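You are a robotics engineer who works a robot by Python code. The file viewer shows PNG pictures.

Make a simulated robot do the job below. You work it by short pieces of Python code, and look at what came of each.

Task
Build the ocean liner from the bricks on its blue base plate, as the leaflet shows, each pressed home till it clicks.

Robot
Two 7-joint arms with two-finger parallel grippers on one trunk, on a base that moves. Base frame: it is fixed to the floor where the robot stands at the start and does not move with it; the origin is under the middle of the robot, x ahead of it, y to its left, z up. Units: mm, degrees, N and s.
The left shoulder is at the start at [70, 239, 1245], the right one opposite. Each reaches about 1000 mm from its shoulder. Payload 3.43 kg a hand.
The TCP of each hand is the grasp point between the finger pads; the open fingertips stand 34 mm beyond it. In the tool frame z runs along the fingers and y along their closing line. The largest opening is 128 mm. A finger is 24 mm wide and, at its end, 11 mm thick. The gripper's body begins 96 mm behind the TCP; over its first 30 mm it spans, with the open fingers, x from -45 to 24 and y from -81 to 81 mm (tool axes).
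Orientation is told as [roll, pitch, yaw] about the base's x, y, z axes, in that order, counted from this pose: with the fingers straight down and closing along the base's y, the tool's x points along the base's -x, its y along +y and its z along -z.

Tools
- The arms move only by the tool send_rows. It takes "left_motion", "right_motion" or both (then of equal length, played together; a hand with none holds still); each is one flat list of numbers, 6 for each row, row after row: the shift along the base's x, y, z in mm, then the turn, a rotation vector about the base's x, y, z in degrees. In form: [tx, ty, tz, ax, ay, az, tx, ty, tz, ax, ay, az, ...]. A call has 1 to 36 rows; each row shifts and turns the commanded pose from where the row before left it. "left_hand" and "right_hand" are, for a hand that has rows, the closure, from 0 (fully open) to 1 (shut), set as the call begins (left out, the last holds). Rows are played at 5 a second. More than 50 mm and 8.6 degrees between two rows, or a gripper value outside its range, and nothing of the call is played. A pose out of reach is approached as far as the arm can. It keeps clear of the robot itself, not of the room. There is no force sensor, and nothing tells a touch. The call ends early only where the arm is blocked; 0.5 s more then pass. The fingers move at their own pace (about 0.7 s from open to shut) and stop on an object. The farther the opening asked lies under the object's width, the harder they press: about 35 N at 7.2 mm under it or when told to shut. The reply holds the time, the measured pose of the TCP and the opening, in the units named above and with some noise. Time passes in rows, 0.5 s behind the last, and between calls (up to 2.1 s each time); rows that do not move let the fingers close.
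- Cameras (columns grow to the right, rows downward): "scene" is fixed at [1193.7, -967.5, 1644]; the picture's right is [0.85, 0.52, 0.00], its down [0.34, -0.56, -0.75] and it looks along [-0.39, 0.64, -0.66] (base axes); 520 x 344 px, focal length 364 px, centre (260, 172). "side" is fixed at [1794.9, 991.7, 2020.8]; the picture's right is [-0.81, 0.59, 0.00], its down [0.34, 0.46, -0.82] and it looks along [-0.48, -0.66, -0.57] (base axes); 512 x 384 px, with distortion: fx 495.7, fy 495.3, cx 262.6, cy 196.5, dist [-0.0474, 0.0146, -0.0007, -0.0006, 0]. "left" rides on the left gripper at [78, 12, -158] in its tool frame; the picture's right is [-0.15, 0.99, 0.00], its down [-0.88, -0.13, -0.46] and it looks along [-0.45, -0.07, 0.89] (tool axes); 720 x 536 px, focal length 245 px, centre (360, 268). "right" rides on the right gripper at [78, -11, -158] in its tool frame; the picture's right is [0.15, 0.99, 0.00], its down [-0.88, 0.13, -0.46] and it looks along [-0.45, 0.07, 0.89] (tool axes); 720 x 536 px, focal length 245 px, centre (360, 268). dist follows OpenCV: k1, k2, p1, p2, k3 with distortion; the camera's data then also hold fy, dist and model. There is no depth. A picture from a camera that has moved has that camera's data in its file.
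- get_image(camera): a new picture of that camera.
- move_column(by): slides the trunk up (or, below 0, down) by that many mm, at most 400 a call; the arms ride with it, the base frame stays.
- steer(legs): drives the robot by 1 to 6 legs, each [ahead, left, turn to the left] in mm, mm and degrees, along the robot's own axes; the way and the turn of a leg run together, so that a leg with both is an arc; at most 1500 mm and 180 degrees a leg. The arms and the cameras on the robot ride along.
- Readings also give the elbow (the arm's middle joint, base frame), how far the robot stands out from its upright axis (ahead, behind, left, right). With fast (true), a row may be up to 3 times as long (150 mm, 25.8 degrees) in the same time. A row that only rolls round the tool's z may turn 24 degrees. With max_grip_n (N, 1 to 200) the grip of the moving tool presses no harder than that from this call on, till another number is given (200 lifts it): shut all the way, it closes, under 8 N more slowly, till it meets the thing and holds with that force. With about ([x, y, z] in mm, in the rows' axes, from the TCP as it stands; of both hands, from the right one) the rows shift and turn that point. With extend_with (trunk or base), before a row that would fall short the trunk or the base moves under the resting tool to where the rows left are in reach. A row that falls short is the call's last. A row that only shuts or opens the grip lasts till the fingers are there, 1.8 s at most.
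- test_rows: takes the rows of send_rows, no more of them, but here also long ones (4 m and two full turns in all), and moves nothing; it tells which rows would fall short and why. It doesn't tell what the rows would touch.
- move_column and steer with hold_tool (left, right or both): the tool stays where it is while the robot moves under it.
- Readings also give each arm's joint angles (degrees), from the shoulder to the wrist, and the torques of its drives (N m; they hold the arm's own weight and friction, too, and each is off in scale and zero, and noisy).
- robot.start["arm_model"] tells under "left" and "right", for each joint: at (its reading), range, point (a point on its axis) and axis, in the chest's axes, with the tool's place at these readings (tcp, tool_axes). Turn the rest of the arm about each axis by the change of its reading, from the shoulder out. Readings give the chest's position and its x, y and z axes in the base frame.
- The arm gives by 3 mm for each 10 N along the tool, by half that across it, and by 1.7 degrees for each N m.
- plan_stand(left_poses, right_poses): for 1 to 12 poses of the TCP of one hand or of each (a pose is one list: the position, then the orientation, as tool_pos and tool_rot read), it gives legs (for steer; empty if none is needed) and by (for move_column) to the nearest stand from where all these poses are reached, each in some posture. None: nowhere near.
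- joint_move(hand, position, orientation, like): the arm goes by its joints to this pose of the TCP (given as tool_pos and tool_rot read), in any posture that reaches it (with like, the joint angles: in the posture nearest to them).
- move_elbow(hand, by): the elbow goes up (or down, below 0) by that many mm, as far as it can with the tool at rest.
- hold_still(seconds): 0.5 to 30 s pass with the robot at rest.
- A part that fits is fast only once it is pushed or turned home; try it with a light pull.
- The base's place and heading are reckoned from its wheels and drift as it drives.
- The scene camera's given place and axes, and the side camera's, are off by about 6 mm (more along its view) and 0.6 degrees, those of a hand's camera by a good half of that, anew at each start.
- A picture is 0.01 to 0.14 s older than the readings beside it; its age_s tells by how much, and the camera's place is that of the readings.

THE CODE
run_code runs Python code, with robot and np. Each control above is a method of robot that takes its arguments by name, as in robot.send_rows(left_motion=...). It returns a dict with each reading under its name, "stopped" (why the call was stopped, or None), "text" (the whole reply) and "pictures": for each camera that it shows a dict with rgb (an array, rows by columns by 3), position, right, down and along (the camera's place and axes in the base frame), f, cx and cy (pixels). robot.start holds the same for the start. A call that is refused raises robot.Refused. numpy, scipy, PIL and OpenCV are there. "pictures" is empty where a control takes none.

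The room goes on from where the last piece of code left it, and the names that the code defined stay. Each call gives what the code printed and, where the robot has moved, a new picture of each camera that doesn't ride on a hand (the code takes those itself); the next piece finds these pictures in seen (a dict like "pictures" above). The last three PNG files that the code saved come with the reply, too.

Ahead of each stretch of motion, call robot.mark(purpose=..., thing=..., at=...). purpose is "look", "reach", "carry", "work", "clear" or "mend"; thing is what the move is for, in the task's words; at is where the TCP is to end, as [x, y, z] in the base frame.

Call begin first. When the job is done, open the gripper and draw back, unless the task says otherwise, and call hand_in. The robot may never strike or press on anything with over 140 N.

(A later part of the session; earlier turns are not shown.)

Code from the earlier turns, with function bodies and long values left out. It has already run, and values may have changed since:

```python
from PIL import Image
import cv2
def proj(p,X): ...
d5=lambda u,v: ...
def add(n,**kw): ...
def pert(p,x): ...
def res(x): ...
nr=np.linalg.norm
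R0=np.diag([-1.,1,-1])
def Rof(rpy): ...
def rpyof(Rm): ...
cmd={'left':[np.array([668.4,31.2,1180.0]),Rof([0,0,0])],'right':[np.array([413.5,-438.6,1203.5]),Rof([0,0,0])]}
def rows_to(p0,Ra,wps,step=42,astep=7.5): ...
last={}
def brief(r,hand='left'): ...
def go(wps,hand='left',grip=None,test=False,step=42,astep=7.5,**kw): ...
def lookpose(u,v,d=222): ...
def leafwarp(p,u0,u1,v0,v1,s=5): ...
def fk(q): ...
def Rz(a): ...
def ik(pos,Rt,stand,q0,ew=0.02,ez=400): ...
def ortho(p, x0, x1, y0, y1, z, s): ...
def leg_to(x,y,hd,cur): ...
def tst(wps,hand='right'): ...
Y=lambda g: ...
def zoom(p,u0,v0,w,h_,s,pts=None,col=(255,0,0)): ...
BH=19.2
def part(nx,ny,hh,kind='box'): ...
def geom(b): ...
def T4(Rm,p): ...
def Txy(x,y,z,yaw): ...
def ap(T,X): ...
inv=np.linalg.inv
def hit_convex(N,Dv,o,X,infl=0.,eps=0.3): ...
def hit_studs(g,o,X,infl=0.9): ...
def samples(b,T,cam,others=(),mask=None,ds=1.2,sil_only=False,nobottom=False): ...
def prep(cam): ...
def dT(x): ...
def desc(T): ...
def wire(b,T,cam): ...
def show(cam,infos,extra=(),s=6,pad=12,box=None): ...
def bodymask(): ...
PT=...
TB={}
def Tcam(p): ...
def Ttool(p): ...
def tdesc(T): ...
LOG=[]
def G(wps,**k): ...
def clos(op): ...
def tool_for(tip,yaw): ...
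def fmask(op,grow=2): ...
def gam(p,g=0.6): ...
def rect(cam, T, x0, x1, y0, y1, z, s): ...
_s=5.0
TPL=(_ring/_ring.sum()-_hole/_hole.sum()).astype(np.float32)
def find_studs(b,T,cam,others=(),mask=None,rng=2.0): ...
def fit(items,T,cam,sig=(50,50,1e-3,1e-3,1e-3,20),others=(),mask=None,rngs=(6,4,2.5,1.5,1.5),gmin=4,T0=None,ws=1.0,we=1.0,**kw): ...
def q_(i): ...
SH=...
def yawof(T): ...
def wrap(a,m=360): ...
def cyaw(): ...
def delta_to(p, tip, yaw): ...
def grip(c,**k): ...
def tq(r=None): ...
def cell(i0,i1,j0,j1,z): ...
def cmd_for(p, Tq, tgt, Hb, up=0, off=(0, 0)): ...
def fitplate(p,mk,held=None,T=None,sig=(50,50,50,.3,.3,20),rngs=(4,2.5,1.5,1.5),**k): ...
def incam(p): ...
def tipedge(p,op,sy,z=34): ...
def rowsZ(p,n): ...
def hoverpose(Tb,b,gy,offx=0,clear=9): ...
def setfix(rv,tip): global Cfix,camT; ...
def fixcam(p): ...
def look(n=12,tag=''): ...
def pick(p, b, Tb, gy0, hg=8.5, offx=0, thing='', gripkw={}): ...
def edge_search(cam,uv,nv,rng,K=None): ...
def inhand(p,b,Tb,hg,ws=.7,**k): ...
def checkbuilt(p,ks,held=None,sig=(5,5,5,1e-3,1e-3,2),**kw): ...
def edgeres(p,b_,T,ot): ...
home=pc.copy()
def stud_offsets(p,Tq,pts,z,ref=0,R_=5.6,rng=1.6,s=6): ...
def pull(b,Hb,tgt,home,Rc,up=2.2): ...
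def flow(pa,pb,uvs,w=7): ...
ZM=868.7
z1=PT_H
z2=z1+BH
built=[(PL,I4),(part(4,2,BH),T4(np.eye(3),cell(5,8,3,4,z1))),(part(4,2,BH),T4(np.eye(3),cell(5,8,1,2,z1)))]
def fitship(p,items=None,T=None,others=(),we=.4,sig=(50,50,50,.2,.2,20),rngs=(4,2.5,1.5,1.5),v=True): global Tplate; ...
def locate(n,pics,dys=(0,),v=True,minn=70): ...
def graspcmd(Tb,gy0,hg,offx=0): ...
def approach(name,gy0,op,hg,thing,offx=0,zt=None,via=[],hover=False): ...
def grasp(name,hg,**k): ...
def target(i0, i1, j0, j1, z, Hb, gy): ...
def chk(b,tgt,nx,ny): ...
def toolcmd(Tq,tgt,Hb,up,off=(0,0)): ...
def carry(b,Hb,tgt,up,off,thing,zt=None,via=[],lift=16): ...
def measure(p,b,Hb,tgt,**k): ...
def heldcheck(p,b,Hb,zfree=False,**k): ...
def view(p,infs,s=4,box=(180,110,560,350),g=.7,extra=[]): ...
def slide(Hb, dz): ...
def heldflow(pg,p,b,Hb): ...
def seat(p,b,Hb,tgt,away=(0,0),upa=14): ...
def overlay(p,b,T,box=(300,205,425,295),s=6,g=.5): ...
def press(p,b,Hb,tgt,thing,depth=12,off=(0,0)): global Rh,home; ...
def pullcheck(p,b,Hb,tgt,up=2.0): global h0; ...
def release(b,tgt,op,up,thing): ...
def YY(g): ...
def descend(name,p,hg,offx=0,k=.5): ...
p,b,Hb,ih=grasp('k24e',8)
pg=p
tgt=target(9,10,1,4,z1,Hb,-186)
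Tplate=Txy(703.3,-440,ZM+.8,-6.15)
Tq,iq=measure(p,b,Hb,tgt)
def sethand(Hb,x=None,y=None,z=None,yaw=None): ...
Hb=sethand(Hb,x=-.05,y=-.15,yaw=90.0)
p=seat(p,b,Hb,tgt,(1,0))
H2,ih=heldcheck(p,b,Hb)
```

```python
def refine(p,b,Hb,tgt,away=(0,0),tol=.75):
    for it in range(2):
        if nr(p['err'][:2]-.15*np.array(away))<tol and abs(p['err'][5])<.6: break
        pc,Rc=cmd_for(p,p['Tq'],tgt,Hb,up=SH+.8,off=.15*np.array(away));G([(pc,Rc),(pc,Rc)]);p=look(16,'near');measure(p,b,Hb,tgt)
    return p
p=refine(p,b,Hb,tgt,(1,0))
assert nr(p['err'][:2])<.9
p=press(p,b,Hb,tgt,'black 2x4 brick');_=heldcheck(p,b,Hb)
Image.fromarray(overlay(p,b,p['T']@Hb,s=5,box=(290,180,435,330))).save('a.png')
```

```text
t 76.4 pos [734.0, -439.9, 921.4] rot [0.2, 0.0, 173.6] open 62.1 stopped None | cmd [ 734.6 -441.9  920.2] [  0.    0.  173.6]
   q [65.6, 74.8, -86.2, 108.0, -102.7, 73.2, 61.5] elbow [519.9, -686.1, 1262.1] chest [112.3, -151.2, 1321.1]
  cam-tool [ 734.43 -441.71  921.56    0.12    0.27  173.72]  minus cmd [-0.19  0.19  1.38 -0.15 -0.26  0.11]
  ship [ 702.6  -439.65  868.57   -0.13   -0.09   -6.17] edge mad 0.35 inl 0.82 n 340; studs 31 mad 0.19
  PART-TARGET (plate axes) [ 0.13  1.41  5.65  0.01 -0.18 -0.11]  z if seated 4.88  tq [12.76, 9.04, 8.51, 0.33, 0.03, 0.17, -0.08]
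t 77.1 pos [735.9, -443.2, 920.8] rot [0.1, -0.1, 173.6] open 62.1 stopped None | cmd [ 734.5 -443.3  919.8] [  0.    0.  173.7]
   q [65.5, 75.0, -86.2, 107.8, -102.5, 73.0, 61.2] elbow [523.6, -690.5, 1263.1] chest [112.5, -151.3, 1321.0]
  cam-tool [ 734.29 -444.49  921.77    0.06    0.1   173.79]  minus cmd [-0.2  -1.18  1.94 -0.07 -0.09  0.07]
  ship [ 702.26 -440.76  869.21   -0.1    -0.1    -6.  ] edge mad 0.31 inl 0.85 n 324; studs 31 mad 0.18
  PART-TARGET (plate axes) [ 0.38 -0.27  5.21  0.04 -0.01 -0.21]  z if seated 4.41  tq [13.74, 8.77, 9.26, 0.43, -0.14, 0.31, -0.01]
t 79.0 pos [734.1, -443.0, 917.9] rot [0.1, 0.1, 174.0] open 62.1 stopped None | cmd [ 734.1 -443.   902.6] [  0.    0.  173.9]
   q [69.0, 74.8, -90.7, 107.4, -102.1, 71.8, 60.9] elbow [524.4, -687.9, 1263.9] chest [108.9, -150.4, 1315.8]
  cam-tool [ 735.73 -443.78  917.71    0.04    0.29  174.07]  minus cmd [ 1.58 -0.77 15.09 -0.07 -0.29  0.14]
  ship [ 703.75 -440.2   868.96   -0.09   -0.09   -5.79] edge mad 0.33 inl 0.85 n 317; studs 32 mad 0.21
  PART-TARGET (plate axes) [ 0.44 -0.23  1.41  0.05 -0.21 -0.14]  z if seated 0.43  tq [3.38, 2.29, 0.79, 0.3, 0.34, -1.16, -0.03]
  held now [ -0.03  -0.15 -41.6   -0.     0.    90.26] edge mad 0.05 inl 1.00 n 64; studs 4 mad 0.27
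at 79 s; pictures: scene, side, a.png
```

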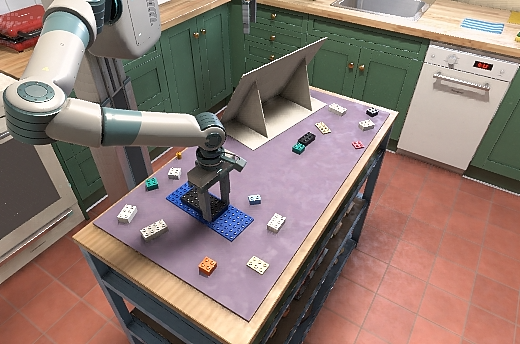

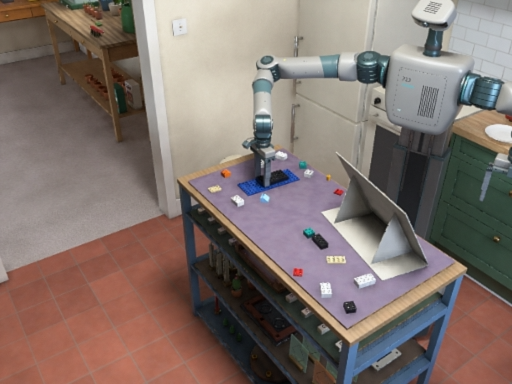

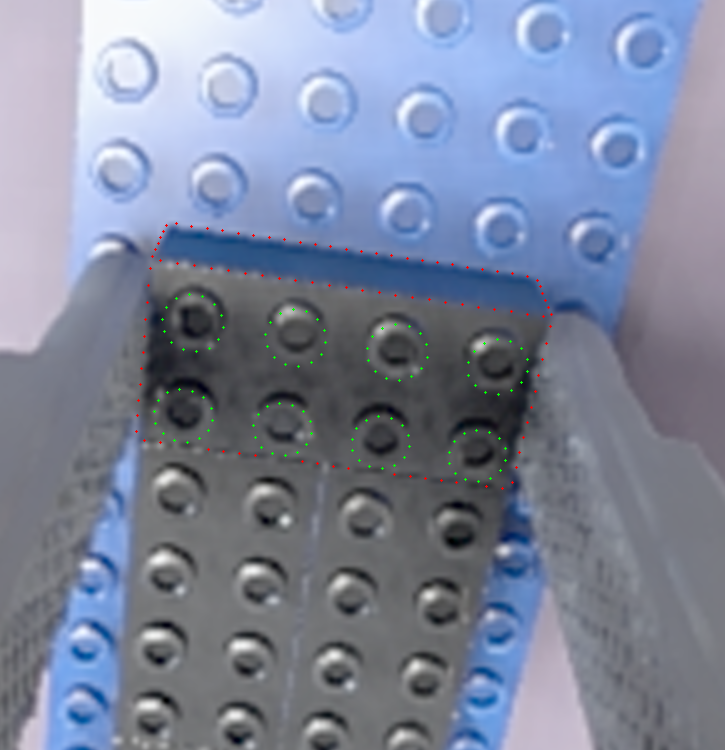

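```python
def levelcheck(p,cells_new,cells_old,z):
    pts=[cell(i,i,j,j,0)[:2] for i,j in cells_new+cells_old];o=stud_offsets(p,p['Tq'],pts,z);n=len(cells_new)
    cam=ap(inv(p['Tq']),p['position']);rv=(np.array(pts)-cam[:2])/(cam[2]-z)
    A=np.zeros((2*len(pts),4));A[0::2,0]=1;A[1::2,1]=1;A[:,2]=rv.ravel();A[:2*n,3]=rv[:n].ravel()
    x=np.linalg.lstsq(A,o.ravel(),rcond=None)[0];res=o.ravel()-A@x
    print('  new part above its neighbours by %.2f +- %.2f'%(x[3],res.std()*np.sqrt(inv(A.T@A)[3,3])),'rows',o.reshape(-1,4,2).mean(1).round(2).tolist() if len(pts)%4==0 else '')
levelcheck(p,[(i,j) for i in(10,9) for j in(1,2,3,4)],[(i,j) for i in(8,7,6) for j in(1,2,3,4)],z2+SH)
q=[x for x in LOG if x['tag']=='after pull'][-1]
levelcheck(q,[(i,j) for i in(3,4) for j in(1,2,3,4)],[(i,j) for i in(5,6,7) for j in(1,2,3,4)],z2+SH)
_=heldcheck(p,b,Hb,True);_=heldcheck(LOG[-2],b,Hb,True)
Image.fromarray(rect(gam(p,.6),p['Tq'],-50,70,-50,50,z2,9)).save('a.png')
```

```text
new part above its neighbours by 0.31 +- 0.27 rows [[-0.26, -0.05], [-0.36, -0.11], [-0.02, 0.08], [0.05, 0.05], [0.13, -0.09]]
  new part above its neighbours by 0.23 +- 0.31 rows [[0.42, -0.51], [0.48, -0.28], [0.19, -0.06], [-0.15, 0.07], [-0.49, 0.07]]
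  held now [  0.36  -0.11 -42.73  -0.     0.    90.28] edge mad 0.04 inl 1.00 n 64; studs 4 mad 0.28
  held now [  0.3   -0.13 -42.88  -0.    -0.    90.19] edge mad 0.05 inl 1.00 n 82; studs 4 mad 0.32
at 79 s; pictures: a.png
```

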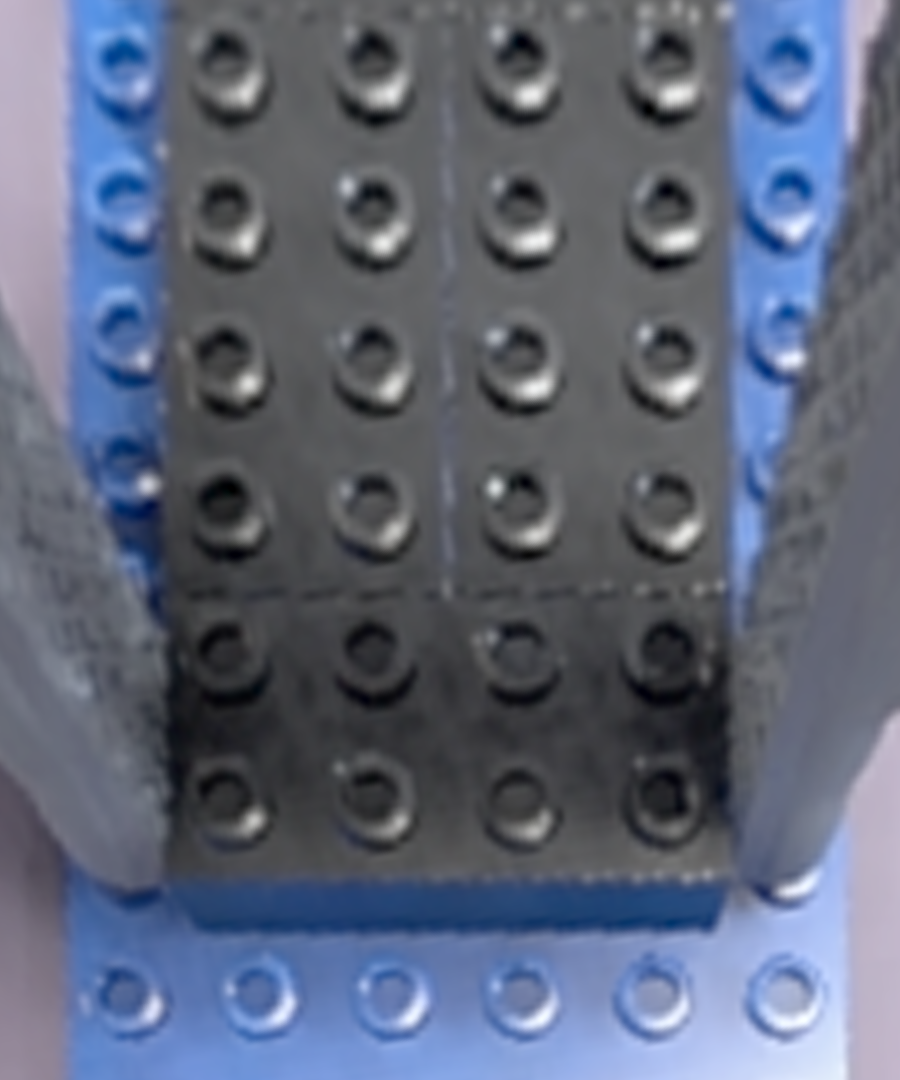

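```python
Hb,_=heldcheck(p,b,Hb,True);home=home+[0,0,1.2];measure(p,b,Hb,tgt)
p=pullcheck(p,b,Hb,tgt)
assert p['err'][2]<.7
release(b,tgt,76,27,'black 2x4 brick')
def approach(name,gy0,op,hg,thing,offx=0,zt=None,via=[],hover=False):
    b=PT[name][0];pc,Rc=graspcmd(TB[name],gy0,hg,offx);p0=cmd['right'][0]
    zh=ZM+b['h']+SH+9+34;zl=max(zh+6,ZM+BH+SH+12+34)
    robot.mark(purpose='reach',thing=thing,at=[float(v) for v in pc])
    v=pc[:2]-(np.array(via[-1][0]) if via else p0)[:2];v=v/max(nr(v),1)
    w=list(via)+[([*(pc[:2]-8*v),zl if zt is None else zt],Rc),([*pc[:2],zh],Rc,20)]
    w+=[(pc,Rc,14)] if not hover else rowsZ([*pc[:2],zh],2)
    return G(w,grip=clos(op),astep=8.4)
r=approach('k24d',-92,52,8,'black 2x4 brick',hover=True,zt=948)
p=look(12,'hover k24d')
locate('k24d',[p],(0,-6,6));ib=p['last'][1];locate('tan24',[p],(0,-6,6));locate('teal_b',[p],(0,-6,6),minn=40);locate('red_b',[p],(0,-10,10),minn=40)
view(p,[ib],s=2,box=(0,0,720,380),g=.8)
```

```text
held now [  0.36  -0.11 -42.73  -0.     0.    90.28] edge mad 0.04 inl 1.00 n 64; studs 4 mad 0.28
  ship [ 703.75 -440.2   868.96   -0.09   -0.09   -5.79] edge mad 0.33 inl 0.85 n 317; studs 32 mad 0.21
  PART-TARGET (plate axes) [ 0.04 -0.27  0.27  0.05 -0.21  0.14]  z if seated 0.26  tq [3.38, 2.29, 0.79, 0.3, 0.34, -1.16, -0.03]
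t 81.3 pos [734.1, -444.6, 917.5] rot [0.1, 0.0, 174.1] open 62.1 stopped None | cmd [ 734.1 -443.   916.1] [  0.    0.  173.9]
   q [69.0, 75.1, -90.4, 107.9, -102.1, 72.0, 61.0] elbow [522.9, -688.5, 1262.6] chest [112.8, -151.9, 1316.2]
  cam-tool [ 734.65 -445.21  919.21    0.16    0.24  174.22]  minus cmd [ 0.5  -2.2   3.11 -0.19 -0.22  0.29]
  ship [ 702.62 -441.75  870.42   -0.12   -0.12   -5.66] edge mad 0.35 inl 0.80 n 327; studs 33 mad 0.21
  PART-TARGET (plate axes) [ 0.04 -0.31  0.3  -0.05 -0.12  0.16]  z if seated 0.29  tq [13.37, 7.26, 9.51, 0.14, -0.09, -0.04, -0.07]
t 83.9 pos [735.3, -445.3, 942.6] rot [0.0, 0.1, 174.1] open 76.5 stopped None | cmd [ 734.1 -443.   943.1] [  0.    0.  173.9]
   q [70.7, 76.1, -88.7, 109.4, -100.6, 75.1, 60.9] elbow [518.6, -693.0, 1273.8] chest [113.3, -152.3, 1316.2]
t 87.1 pos [801.7, -3.9, 935.7] rot [0.0, -0.4, -91.9] open 52.1 stopped None | cmd [801.   -1.6 935.4] [  0.   0. -92.]
   q [78.0, 19.3, -91.4, 72.6, -99.4, 81.7, -13.8] elbow [678.2, -316.4, 1226.9] chest [114.3, -149.3, 1314.1]
  cam-tool [802.23  -2.66 935.41  -0.07  -0.09 -91.73]  minus cmd [ 1.27 -1.01  0.01 -0.09  0.08  0.27]
   k24d hover k24d [798.05  -1.16  80.3 ] edge mad 0.09 inl 0.91 n 158; studs 7 mad 0.40
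   tan24 hover k24d [814.32 101.58 -35.5 ] edge mad 0.16 inl 1.00 n 150; studs 6 mad 1.82
   teal_b hover k24d [798.44 -62.27  -6.28] edge mad 0.11 inl 0.98 n 102; studs 4 mad 0.28
   red_b hover k24d [965.85  72.75  46.87] edge mad 0.03 inl 1.00 n 48; studs 0 mad 0.00
at 87 s; pictures: scene, side, a.png
```

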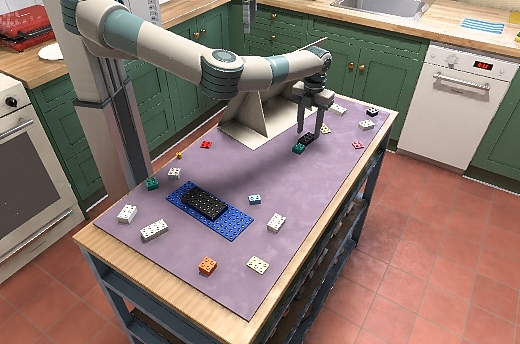

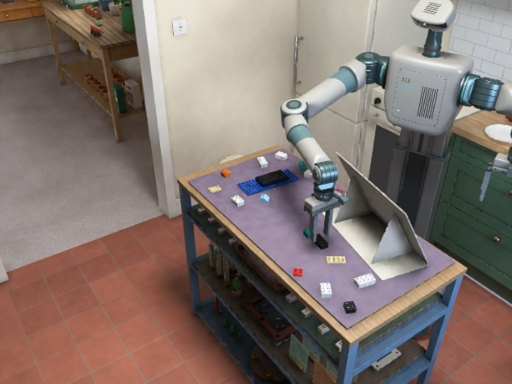

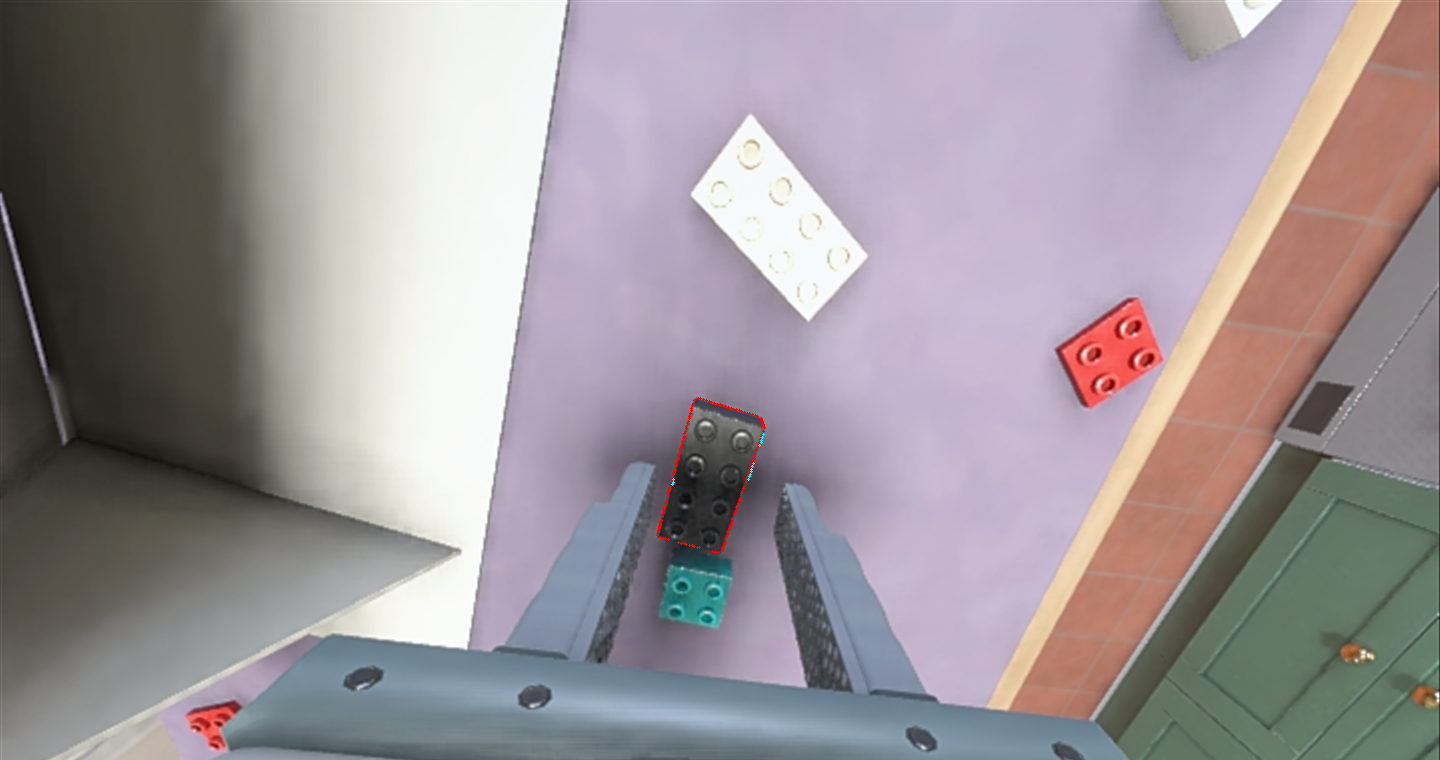

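```python
descend('k24d',p,8)
p,b,Hb,ih=grasp('k24d',8);pg=p
tgt=target(11,14,2,3,z1,Hb,-6);chk(b,tgt,4,2)
def carry(b,Hb,tgt,up,off,thing,zt=None,via=[],lift=16):
    Tq=Txy(*Tplate[:2,3],ZM+.3,desc(Tplate)[5]);pc,Rc=toolcmd(Tq,tgt,Hb,up,off);p0=cmd['right'][0]
    robot.mark(purpose='carry',thing=thing,at=[float(v) for v in pc-[0,0,up]])
    zt=max(pc[2]+8,ZM+BH+SH+12+Hb[2,3]) if zt is None else zt
    nxt=np.array(via[0][0]) if via else pc;v=nxt[:2]-p0[:2];v/=nr(v)
    prv=np.array(via[-1][0]) if via else p0;u=pc[:2]-prv[:2];u/=nr(u)
    w=[(p0+[0,0,lift],None,16),([*(p0[:2]+6*v),max(p0[2]+36,min(zt,p0[2]+50))],None)]+list(via)+[([*(pc[:2]-10*u),zt],Rc),(pc,Rc,14)]+rowsZ(pc,2)
    G(w,astep=8.4);return look(16,'hover')
p=carry(b,Hb,tgt,BH+SH+5,(2,0),'black 2x4 brick',via=[([795,-200,954],Y(-52))])
Tq,iq=measure(p,b,Hb,tgt);H2,ih=heldcheck(p,b,Hb);_=heldcheck(p,b,Hb,True)
Image.fromarray(np.concatenate([overlay(q,b,q['T']@Hb,s=6,box=(310,190,410,310)) for q in(pg,p)],1)).save('b.png');view(p,[iq,ih],s=2.5,box=(230,0,490,350))
```

```text
t 88.6 pos [798.4, -0.4, 911.0] rot [-0.2, 0.1, -99.6] open 52.1 stopped None | cmd [797.7  -0.1 910.4] [  0.    0.  -99.7]
   q [75.9, 18.9, -91.5, 71.6, -100.8, 79.9, -6.3] elbow [674.3, -312.3, 1214.0] chest [114.2, -148.9, 1314.1]
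t 89.8 pos [799.0, -1.1, 910.1] rot [-0.2, -0.1, -99.6] open 30.4 stopped None | cmd [797.7  -0.1 910.4] [  0.    0.  -99.7]
   q [75.9, 18.7, -91.5, 71.2, -100.7, 80.0, -6.5] elbow [675.2, -313.2, 1211.2] chest [114.2, -149.0, 1314.1]
  cam-tool [798.47  -2.51 911.81  -0.31   0.02 -99.55]  minus cmd [ 0.81 -2.46  1.41  0.07  0.3   0.15]
  in hand [  0.87  -0.09 -42.     0.     0.   179.91] edge mad 0.12 inl 0.88 n 85; studs 5 mad 0.24
  z free [  1.01  -0.06 -42.47]
t 93.4 pos [785.7, -448.7, 945.1] rot [-0.4, 0.1, -5.5] open 30.4 stopped None | cmd [ 783.9 -448.5  945.1] [ 0.   0.  -5.6]
   q [77.5, 71.8, -95.5, 99.2, -97.2, 73.7, -125.5] elbow [545.7, -670.2, 1281.9] chest [113.5, -151.4, 1319.1]
  cam-tool [ 785.93 -448.23  945.54   -0.29    0.15   -5.46]  minus cmd [ 2.06  0.23  0.44 -0.27  0.18  0.11]
  ship [ 701.87 -441.24  869.91   -0.06   -0.02   -5.67] edge mad 0.31 inl 0.81 n 535; studs 22 mad 0.24
  PART-TARGET (plate axes) [ 5.11  1.01 27.9  -0.23  0.17  0.12]  z if seated 40.09  tq [17.12, 5.65, 10.69, 0.7, -0.04, 0.11, -0.03]
  held now [   1.1     0.06  -42.      0.      0.   -179.9 ] edge mad 0.14 inl 0.87 n 83; studs 6 mad 0.33
  held now [   1.14    0.07  -42.09    0.      0.   -179.89] edge mad 0.14 inl 0.87 n 83; studs 6 mad 0.33
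at 93 s; pictures: scene, side, b.png, a.png
```

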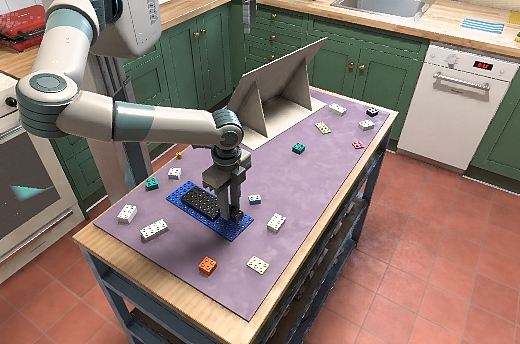

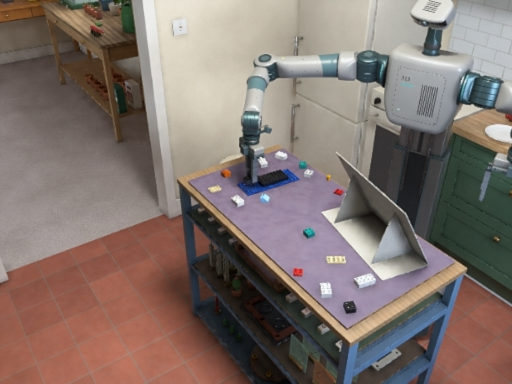

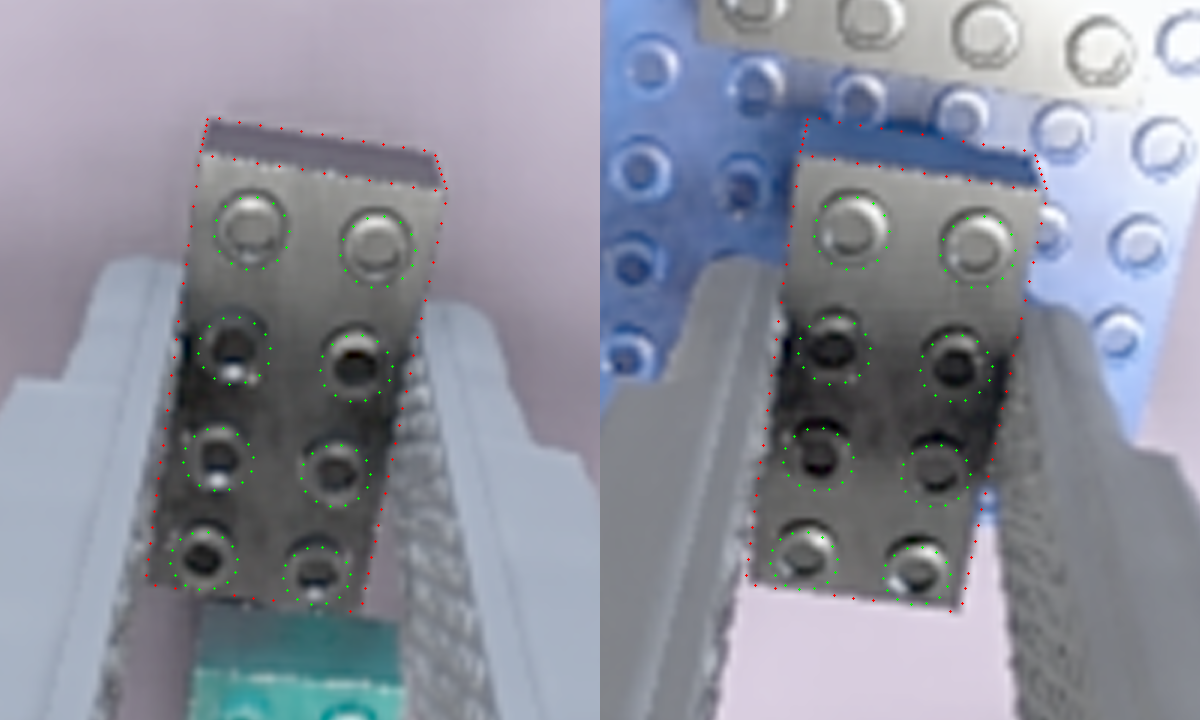

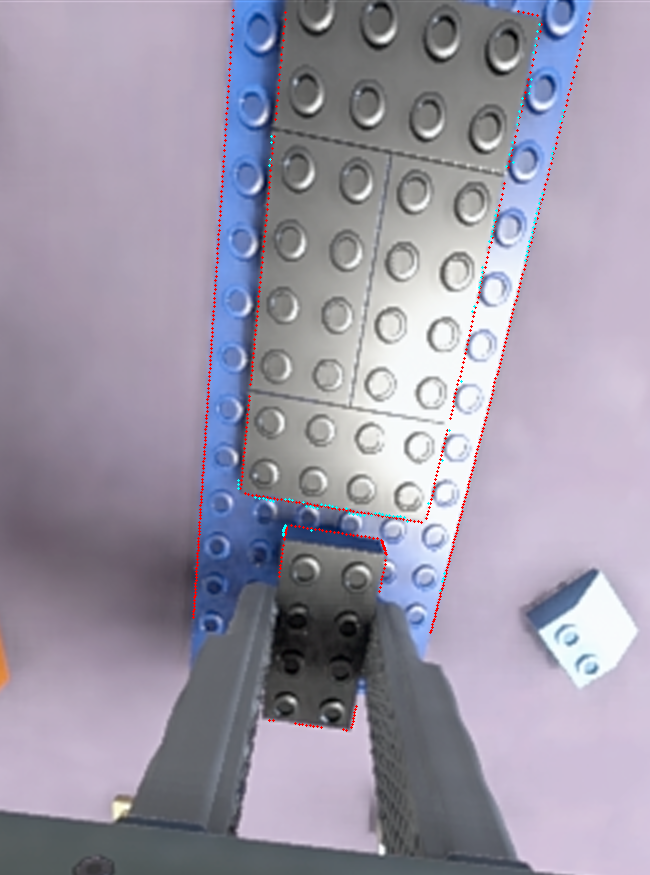

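```python
_r2=np.hypot(*np.meshgrid(*[np.arange(-33,34)/_s]*2))
_d=np.exp(-((_r2-4.65)/.55)**2);_b=np.exp(-((_r2-5.95)/.5)**2)*1.0+np.exp(-((_r2-3.45)/.45)**2)*1.3
TPL2=(_b/_b.sum()-_d/_d.sum()).astype(np.float32)
ZR=.7
def _peak(cam,T,s,z,tpl,rng,img):
    n=int(len(tpl)//2+rng*_s);gr=np.arange(-n,n+1)/_s;A,B=np.meshgrid(gr,gr,indexing='ij')
    q=proj(cam,ap(T,np.c_[s[0]+A.ravel(),s[1]+B.ravel(),np.full(A.size,z)])).reshape(*A.shape,2).astype(np.float32)
    c=cv2.matchTemplate(cv2.remap(img,q[...,0],q[...,1],cv2.INTER_CUBIC,borderMode=cv2.BORDER_REPLICATE),tpl,cv2.TM_CCORR)
    i,j=np.unravel_index(c.argmax(),c.shape)
    if min(i,j)==0 or max(i,j)==len(c)-1: return None,0
    di=.5*(c[i-1,j]-c[i+1,j])/(c[i-1,j]-2*c[i,j]+c[i+1,j]);dj=.5*(c[i,j-1]-c[i,j+1])/(c[i,j-1]-2*c[i,j]+c[i,j+1]);m=(len(c)-1)/2
    return np.array([s[0]+(i+di-m)/_s,s[1]+(j+dj-m)/_s,z]),c[i,j]
MODE='both'
def find_studs(b,T,cam,others=(),mask=None,rng=2.0):
    g=geom(b);S_=g['studs'];z=g['H']+SH;an=np.linspace(0,2*np.pi,8,endpoint=False)
    ring=(np.c_[S_,np.full(len(S_),z)][:,None]+np.c_[4.6*np.cos(an),4.6*np.sin(an),0*an][None]).reshape(-1,3);Xw=ap(T,ring)
    uv=proj(cam,Xw);Hh,Ww=cam['rgb'].shape[:2]
    ok=(uv[:,0]>1)&(uv[:,0]<Ww-2)&(uv[:,1]>1)&(uv[:,1]<Hh-2)
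    if mask is not None:
        ui=np.clip(uv.round().astype(int),0,[Ww-1,Hh-1]);ok&=~mask[ui[:,1],ui[:,0]]
    for b2,T2 in others:
        g2=geom(b2);Ti=inv(T2);o2=ap(Ti,cam['position']);X2=ap(Ti,Xw)
        ok&=~hit_convex(g2['N'],g2['D'],o2,X2,infl=0.5,eps=-0.5)
        if T2[2,3]+b2['h']>T[2,3]+b['h']+3: ok&=~hit_studs(g2,o2,X2,0.2)
    ok=ok.reshape(-1,8).all(1);X=[];U=[];Wt=[];o=ap(inv(T),cam['position'])
    if 'lg' not in cam: cam['lg']=np.log(cam['rgb'].astype(np.float32).mean(-1)+25)
    for s in S_[ok]:
        tn=nr(s-o[:2])/(o[2]-z)
        q1,c1=_peak(cam,T,s,z,TPL,rng,cam['lg']) if MODE!='ring' else (None,0)
        q2,c2=_peak(cam,T,s,g['H']+ZR*SH,TPL2,rng,cam['lg']) if MODE!='hole' and tn<.33 else (None,0)
        if c1>.07 and not(c2>.03 and c2>c1*.8): X.append([*s,z]);U.append(proj(cam,ap(T,q1))[0]);Wt.append(min(1,c1/.18))
        if c2>.02: X.append([*s,q2[2]]);U.append(proj(cam,ap(T,q2))[0]);Wt.append(min(1,c2/.06))
    return np.array(X).reshape(-1,3),np.array(U).reshape(-1,2),np.array(Wt)
def studres(p):
    global MODE
    for MODE in('hole','ring'):
        out=[]
        for k,(b_,T_) in enumerate(built):
            ot=[(b2,p['Tq']@T2) for m,(b2,T2) in enumerate(built) if m!=k]+[(b,p['T']@Hb)]
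            X,U,Wt=find_studs(b_,p['Tq']@T_,p,ot,p['mk'])
            if len(X): e=U-proj(p,ap(p['Tq']@T_,X));out.append('%d: n%d %s sd %.2f'%(k,len(X),np.median(e,0).round(2),e.std(0).mean()))
        print(MODE,' | '.join(out))
    MODE='both'
studres(p);Tq,iq=measure(p,b,Hb,tgt);studres(p)
z=show(gam(p,.9),[iq],[iq['SU']],s=4,box=(290,0,480,260));Image.fromarray(z).save('a.png')
```

```text
hole 0: n16 [-0.03  0.03] sd 0.84 | 1: n1 [ 2.15 -3.06] sd 0.00 | 2: n3 [ 0.14 -0.3 ] sd 0.88 | 3: n6 [0.14 0.06] sd 0.92 | 4: n1 [1.57 2.4 ] sd 0.00
ring 0: n15 [0.51 0.23] sd 0.54 | 1: n8 [0.03 0.41] sd 0.16 | 2: n8 [0.18 0.4 ] sd 0.14 | 3: n3 [-0.22  0.94] sd 0.11 | 4: n8 [ 0.22 -0.17] sd 0.13
  ship [ 701.9  -441.18  869.01   -0.15    0.17   -5.58] edge mad 0.29 inl 0.85 n 535; studs 56 mad 0.18
  PART-TARGET (plate axes) [ 4.98  0.77 29.08 -0.14 -0.02  0.03]  z if seated 40.78  tq [17.12, 5.65, 10.69, 0.7, -0.04, 0.11, -0.03]
hole 0: n17 [-0.19 -0.14] sd 0.95 | 2: n2 [-0.01 -0.69] sd 0.05 | 3: n6 [ 0.4  -0.63] sd 0.91 | 4: n1 [1.58 2.56] sd 0.00
ring 0: n15 [0.18 0.1 ] sd 0.37 | 1: n8 [0.1  0.13] sd 0.06 | 2: n8 [0.04 0.06] sd 0.05 | 3: n3 [-0.17  0.29] sd 0.03 | 4: n8 [ 0.03 -0.15] sd 0.05
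at 93 s; pictures: a.png
```

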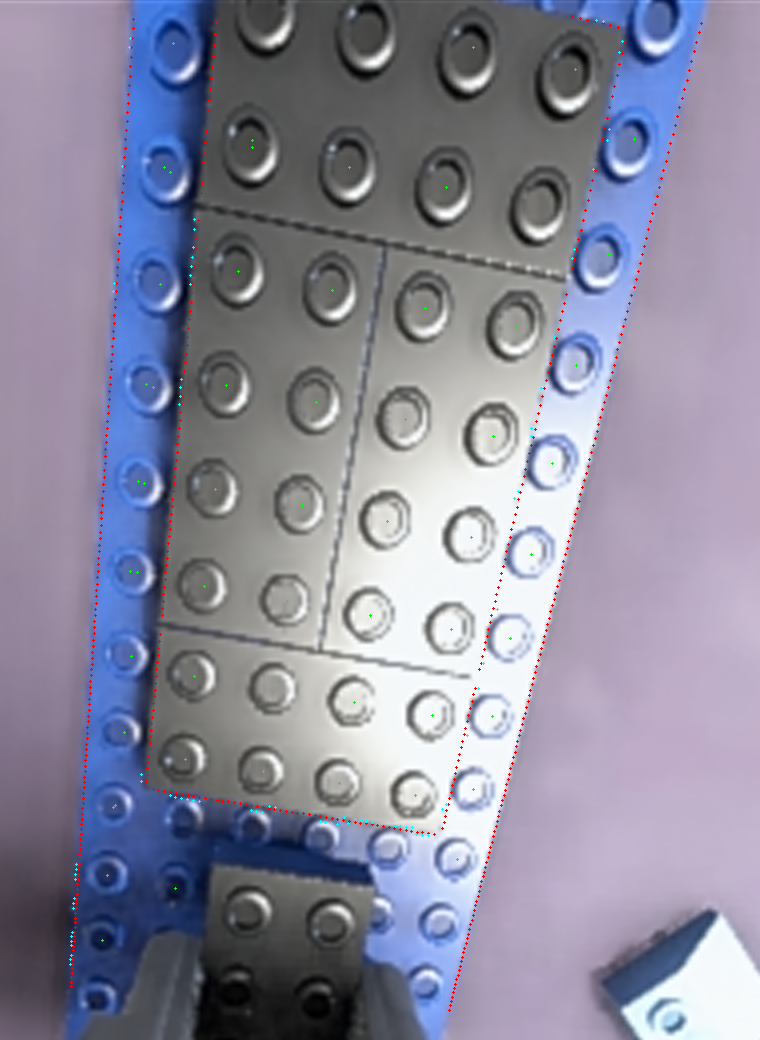

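```python
def refine(p,b,Hb,tgt,away=(0,0),tol=.75):
    for it in range(2):
        if nr(p['err'][:2]-.15*np.array(away))<tol and abs(p['err'][5])<.6: break
        pc,Rc=cmd_for(p,p['Tq'],tgt,Hb,up=SH+.8,off=.15*np.array(away));G(rowsZ(pc,1)+[(pc,Rc)]*3);p=look(16,'near');measure(p,b,Hb,tgt)
    return p
def seat(p,b,Hb,tgt,away=(0,0),upa=14):
    away=np.array(away,float);Tq=p['Tq'];w=[];p0=cmd['right'][0]
    pc,Rc=cmd_for(p,Tq,tgt,Hb,up=SH+1.5,off=.3*away)
    if nr(away)>0 and p['err'][2]>upa+2:
        p1,_=cmd_for(p,Tq,tgt,Hb,up=p['err'][2]-2,off=1.6*away);pa,_=cmd_for(p,Tq,tgt,Hb,up=upa,off=1.6*away);w=[(p1,Rc,4),(pa,Rc,7)]
    G(w+[(pc,Rc,4.5),(pc,Rc),(pc,Rc)]);p=look(16,'near');measure(p,b,Hb,tgt);return p
Hb=sethand(Hb,x=1.08,y=0,z=-42.2,yaw=180.0);measure(p,b,Hb,tgt)
p=seat(p,b,Hb,tgt,(1,0));p=refine(p,b,Hb,tgt,(1,0));_=heldcheck(p,b,Hb,True)
assert nr(p['err'][:2])<.9
p=press(p,b,Hb,tgt,'black 2x4 brick');H2,ih=heldcheck(p,b,Hb,True);measure(p,b,H2,tgt)
Image.fromarray(rect(gam(p,.6),p['Tq'],0,135,-50,50,z2,7)).save('a.png')
```

```text
ship [ 701.9  -441.18  869.01   -0.15    0.17   -5.58] edge mad 0.29 inl 0.85 n 535; studs 56 mad 0.18
  PART-TARGET (plate axes) [ 5.19  0.86 28.88 -0.14 -0.02  0.12]  z if seated 41.08  tq [17.12, 5.65, 10.69, 0.7, -0.04, 0.11, -0.03]
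t 95.0 pos [780.0, -450.3, 923.5] rot [0.0, 0.0, -5.6] open 30.4 stopped None | cmd [ 778.8 -448.9  922.2] [ 0.   0.  -5.7]
   q [75.1, 71.8, -96.0, 98.9, -98.0, 70.9, -125.4] elbow [544.7, -671.5, 1275.7] chest [113.4, -151.6, 1319.1]
  cam-tool [ 779.44 -452.44  922.9    -0.1     0.28   -5.44]  minus cmd [ 0.59 -3.55  0.66 -0.07  0.29  0.25]
  ship [ 701.11 -442.53  868.5    -0.1     0.03   -5.54] edge mad 0.34 inl 0.79 n 482; studs 42 mad 0.18
  PART-TARGET (plate axes) [-0.21 -2.4   6.54  0.    0.24  0.09]  z if seated 5.26  tq [16.83, 5.51, 10.14, 0.54, 0.02, -0.01, 0.03]
t 95.9 pos [780.4, -447.6, 921.6] rot [0.0, 0.0, -5.6] open 30.4 stopped None | cmd [ 779.4 -446.5  921. ] [ 0.   0.  -5.8]
   q [75.0, 71.4, -96.0, 98.7, -98.2, 70.7, -125.2] elbow [546.0, -666.4, 1271.9] chest [113.3, -151.6, 1319.1]
  cam-tool [ 780.07 -448.97  920.72   -0.03    0.28   -5.51]  minus cmd [ 0.63 -2.43 -0.28 -0.01  0.28  0.28]
  ship [ 701.06 -441.59  868.57   -0.16   -0.03   -5.65] edge mad 0.27 inl 0.83 n 474; studs 40 mad 0.18
  PART-TARGET (plate axes) [0.23 0.39 4.2  0.12 0.31 0.14]  z if seated 4.87  tq [17.26, 5.7, 10.45, 0.52, 0.07, -0.05, 0.0]
  held now [   0.64    0.06  -41.1     0.      0.   -179.84] edge mad 0.19 inl 0.88 n 42; studs 6 mad 0.25
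t 97.8 pos [780.3, -448.7, 920.9] rot [-0.3, -0.1, -5.7] open 30.4 stopped None | cmd [ 779.2 -446.9  904.8] [ 0.   0.  -5.9]
   q [74.5, 70.8, -95.8, 97.9, -98.3, 70.8, -125.3] elbow [549.6, -665.2, 1274.0] chest [108.2, -150.8, 1320.3]
  cam-tool [ 781.49 -448.27  921.11   -0.36    0.09   -5.63]  minus cmd [ 2.32 -1.36 16.31 -0.35  0.13  0.3 ]
  ship [ 702.85 -441.49  869.17   -0.16    0.05   -5.64] edge mad 0.27 inl 0.81 n 475; studs 42 mad 0.19
  PART-TARGET (plate axes) [-0.07  0.69  4.11 -0.2   0.04  0.01]  z if seated 4.16  tq [5.15, 0.81, 1.69, 0.02, 0.09, -1.61, 0.0]
  held now [   0.5     0.12  -40.86    0.     -0.   -179.78] edge mad 0.16 inl 0.88 n 41; studs 6 mad 0.27
  ship [ 702.85 -441.49  869.17   -0.16    0.05   -5.64] edge mad 0.27 inl 0.81 n 475; studs 42 mad 0.19
  PART-TARGET (plate axes) [-0.64  0.82  5.46 -0.2   0.04  0.23]  z if seated 4.22  tq [5.15, 0.81, 1.69, 0.02, 0.09, -1.61, 0.0]
at 98 s; pictures: scene, side, a.png
```

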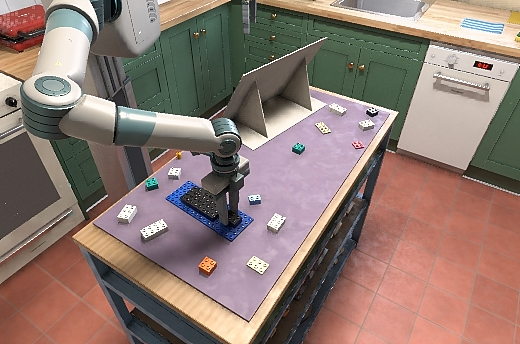

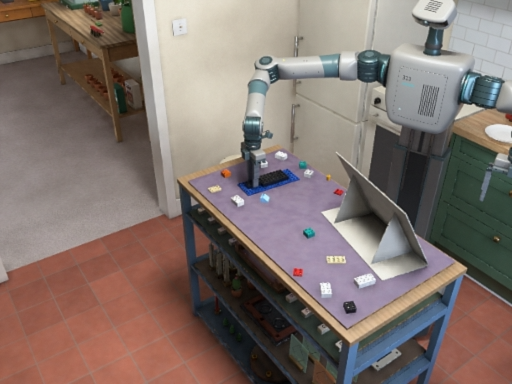

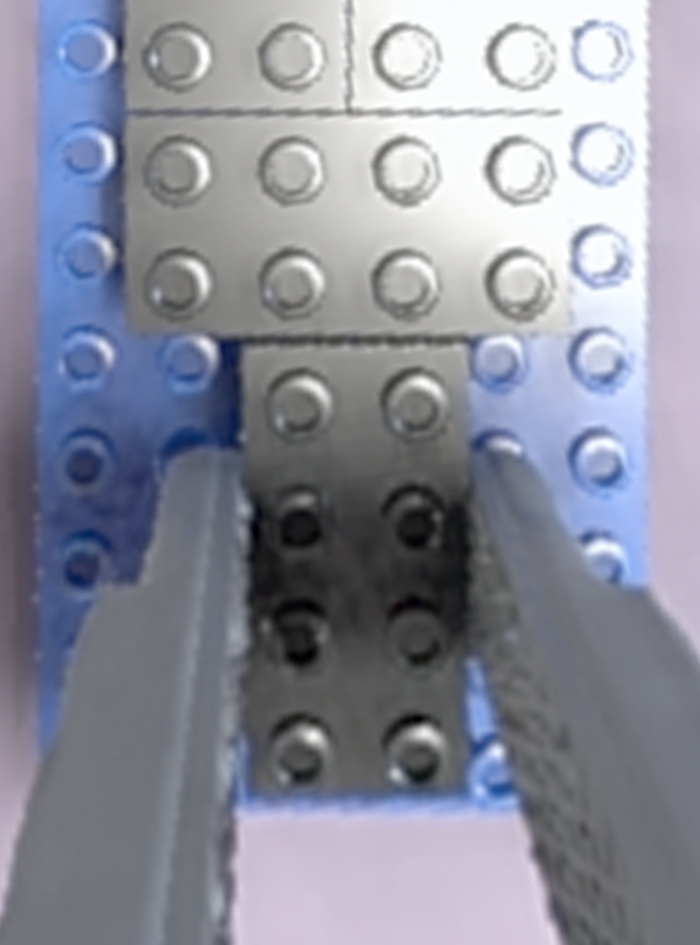

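```python
def Pl(dx,dy,dz=0): return Rz(desc(Tplate)[5])@np.array([dx,dy,dz],float)
robot.mark(purpose='mend',thing='black 2x4 brick',at=[float(v) for v in home])
c1=home+[0,0,3.0]
G([(c1,Rh,5),(c1+Pl(.1,-.9),Rh)]+rowsZ(c1+Pl(.1,-.9),2))
p=look(16,'touch');Tq,iq=measure(p,b,Hb,tgt)
```

```text
t 99.3 pos [780.6, -448.0, 920.2] rot [0.0, 0.0, -5.8] open 30.4 stopped None | cmd [ 779.2 -447.8  919.8] [ 0.   0.  -5.9]
   q [74.5, 71.4, -95.6, 98.6, -98.3, 70.7, -125.0] elbow [548.0, -668.8, 1275.0] chest [112.8, -151.0, 1321.2]
  cam-tool [ 781.46 -450.01  920.     -0.13    0.28   -5.72]  minus cmd [ 2.27 -2.19  0.21 -0.1   0.29  0.21]
  ship [ 702.56 -442.29  868.67   -0.17    0.01   -5.48] edge mad 0.33 inl 0.82 n 476; studs 45 mad 0.20
  PART-TARGET (plate axes) [ 0.14 -0.27  3.44  0.04  0.27 -0.24]  z if seated 3.69  tq [16.16, 5.43, 9.98, -0.14, 0.07, 0.11, 0.11]
at 99 s; pictures: scene, side
```

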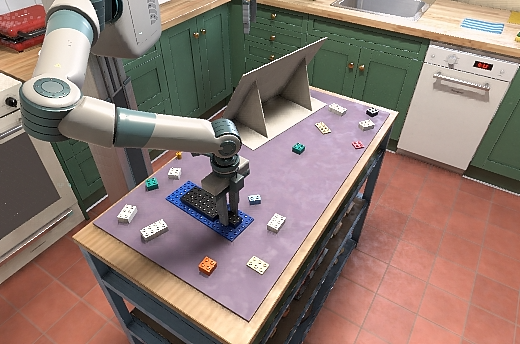

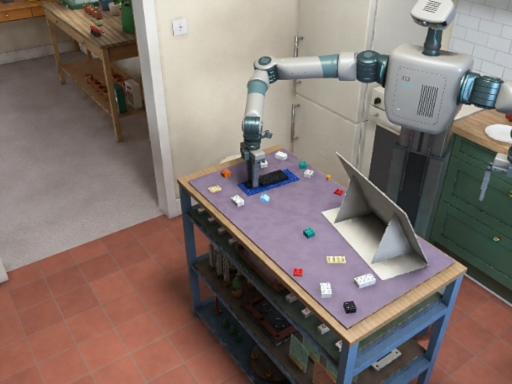

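```python
def push(p,b,Hb,tgt,thing,depth=12):
    global home,Rh
    home=np.array([*cmd['right'][0][:2],home[2]]);Rh=cmd['right'][1]
    robot.mark(purpose='work',thing=thing,at=[float(v) for v in home])
    G([(home-[0,0,depth],Rh,4.7)]+rowsZ(home-[0,0,depth],3))
    p=look(16,'press');measure(p,b,Hb,tgt);return p
p=push(p,b,Hb,tgt,'black 2x4 brick');H2,ih=heldcheck(p,b,Hb,True)
Image.fromarray(rect(gam(p,.6),p['Tq'],0,135,-50,50,z2,6)).save('a.png')
```

```text
t 100.7 pos [781.7, -448.6, 916.0] rot [0.0, -0.3, -5.9] open 30.4 stopped None | cmd [ 779.2 -447.8  904.8] [ 0.   0.  -5.9]
   q [73.8, 70.9, -95.5, 97.8, -98.6, 70.1, -125.1] elbow [548.3, -664.7, 1270.3] chest [109.9, -149.6, 1319.9]
  cam-tool [ 780.86 -449.42  916.8    -0.02   -0.08   -5.81]  minus cmd [ 1.68 -1.6  12.01 -0.03 -0.08  0.12]
  ship [ 702.17 -441.68  869.23   -0.05   -0.04   -5.48] edge mad 0.30 inl 0.82 n 484; studs 43 mad 0.20
  PART-TARGET (plate axes) [ 0.22 -0.22 -0.38  0.03 -0.04 -0.33]  z if seated 0.06  tq [7.32, 2.51, 2.83, 0.07, 0.24, -0.97, 0.14]
  held now [   0.81    0.04  -41.41    0.      0.   -179.93] edge mad 0.05 inl 1.00 n 37; studs 6 mad 0.32
at 101 s; pictures: scene, side, a.png
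```

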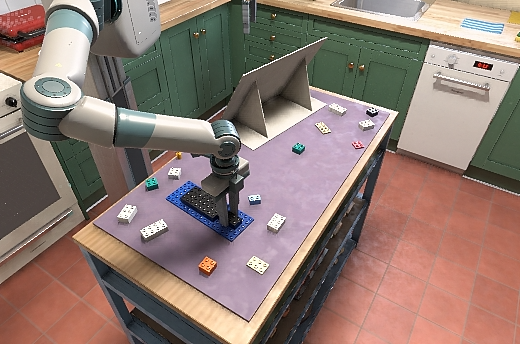

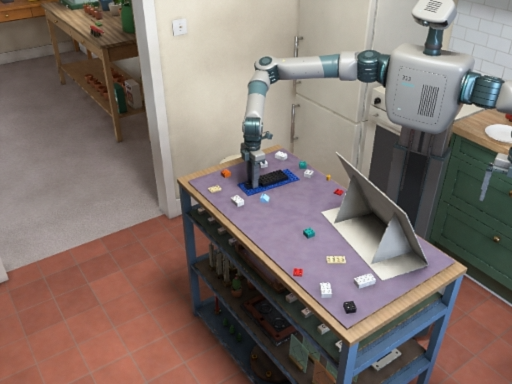

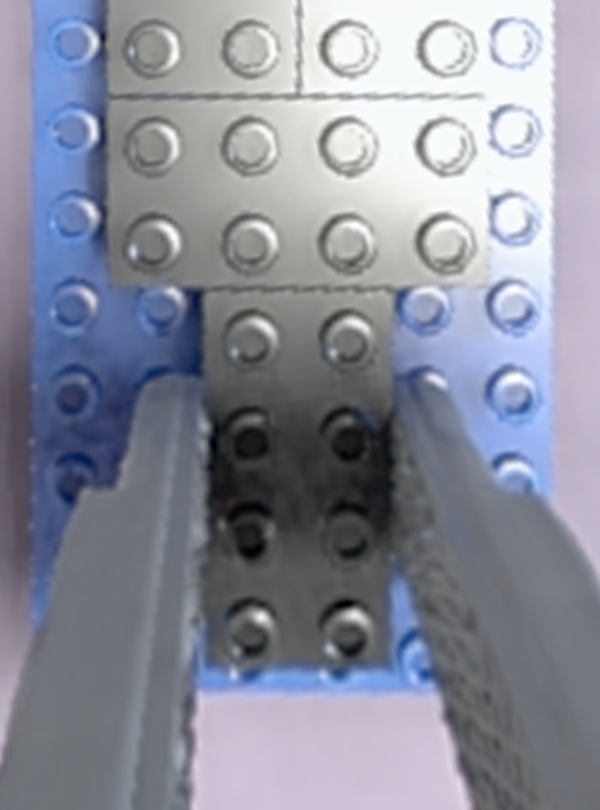

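```python
p=pullcheck(p,b,Hb,tgt,up=1.5)
assert p['err'][2]<.7
release(b,tgt,50,42,'black 2x4 brick')
S1=[108,-155,20.4];S2=[133,-30,45]
def drive(St):
    global Tplate
    cur=last['r']['robot x, y, heading'];lg=leg_to(*St,cur)
    r=robot.steer(legs=[lg]);new=r['robot x, y, heading'];last['r']=r
    M=Txy(new[0],new[1],0,new[2])@inv(Txy(cur[0],cur[1],0,cur[2]))
    for hd in cmd: cmd[hd]=[ap(M,cmd[hd][0]),M[:3,:3]@cmd[hd][1]]
    print('base',new,r['stopped']);brief(r,'right');return r
robot.mark(purpose='reach',thing='black 2x2 brick',at=[939,291,910])
r=drive(S2)
p=look(12,'S2')
Image.fromarray(gam(p,.9)['rgb']).resize((1440,1072),Image.LANCZOS).crop((0,0,1440,900)).save('a.png')
```

```text
t 101.8 pos [781.4, -448.4, 916.3] rot [0.0, -0.1, -5.9] open 30.4 stopped None | cmd [ 779.2 -447.8  916.4] [ 0.   0.  -5.9]
   q [73.9, 71.3, -95.3, 98.7, -98.8, 70.5, -124.5] elbow [543.7, -669.8, 1269.4] chest [114.4, -150.7, 1320.3]
  cam-tool [ 780.26 -449.74  916.69   -0.09   -0.01   -5.99]  minus cmd [ 1.08 -1.92  0.28 -0.09  0.   -0.06]
  ship [ 701.53 -441.75  869.17   -0.06    0.01   -5.67] edge mad 0.33 inl 0.80 n 483; studs 42 mad 0.20
  PART-TARGET (plate axes) [ 0.22 -0.24 -0.37 -0.02 -0.01 -0.32]  z if seated 0.07  tq [17.65, 5.87, 11.07, 0.11, 0.25, 0.04, -0.04]
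t 103.6 pos [780.8, -448.6, 957.0] rot [0.0, -0.1, -5.9] open 50.6 stopped None | cmd [ 779.2 -447.8  958.4] [ 0.   0.  -5.9]
   q [76.9, 72.9, -93.1, 100.9, -97.1, 75.3, -124.7] elbow [540.6, -672.1, 1284.8] chest [114.1, -150.8, 1320.5]
base [134.6, -26.3, 44.9] None
t 105.8 pos [869.9, -15.1, 957.6] rot [0.0, -0.1, 18.6] open 50.6 stopped None | cmd [866.8 -14.2 958.4] [ 0.   0.  18.6]
   q [76.9, 72.8, -93.1, 100.8, -97.0, 75.4, -124.6] elbow [742.7, -320.7, 1280.9] chest [139.5, -24.4, 1319.5]
  cam-tool [870.24 -15.84 957.23  -0.19   0.17  18.69]  minus cmd [ 3.45 -1.64 -1.19 -0.23  0.11  0.12]
at 106 s; pictures: scene, side, a.png
```

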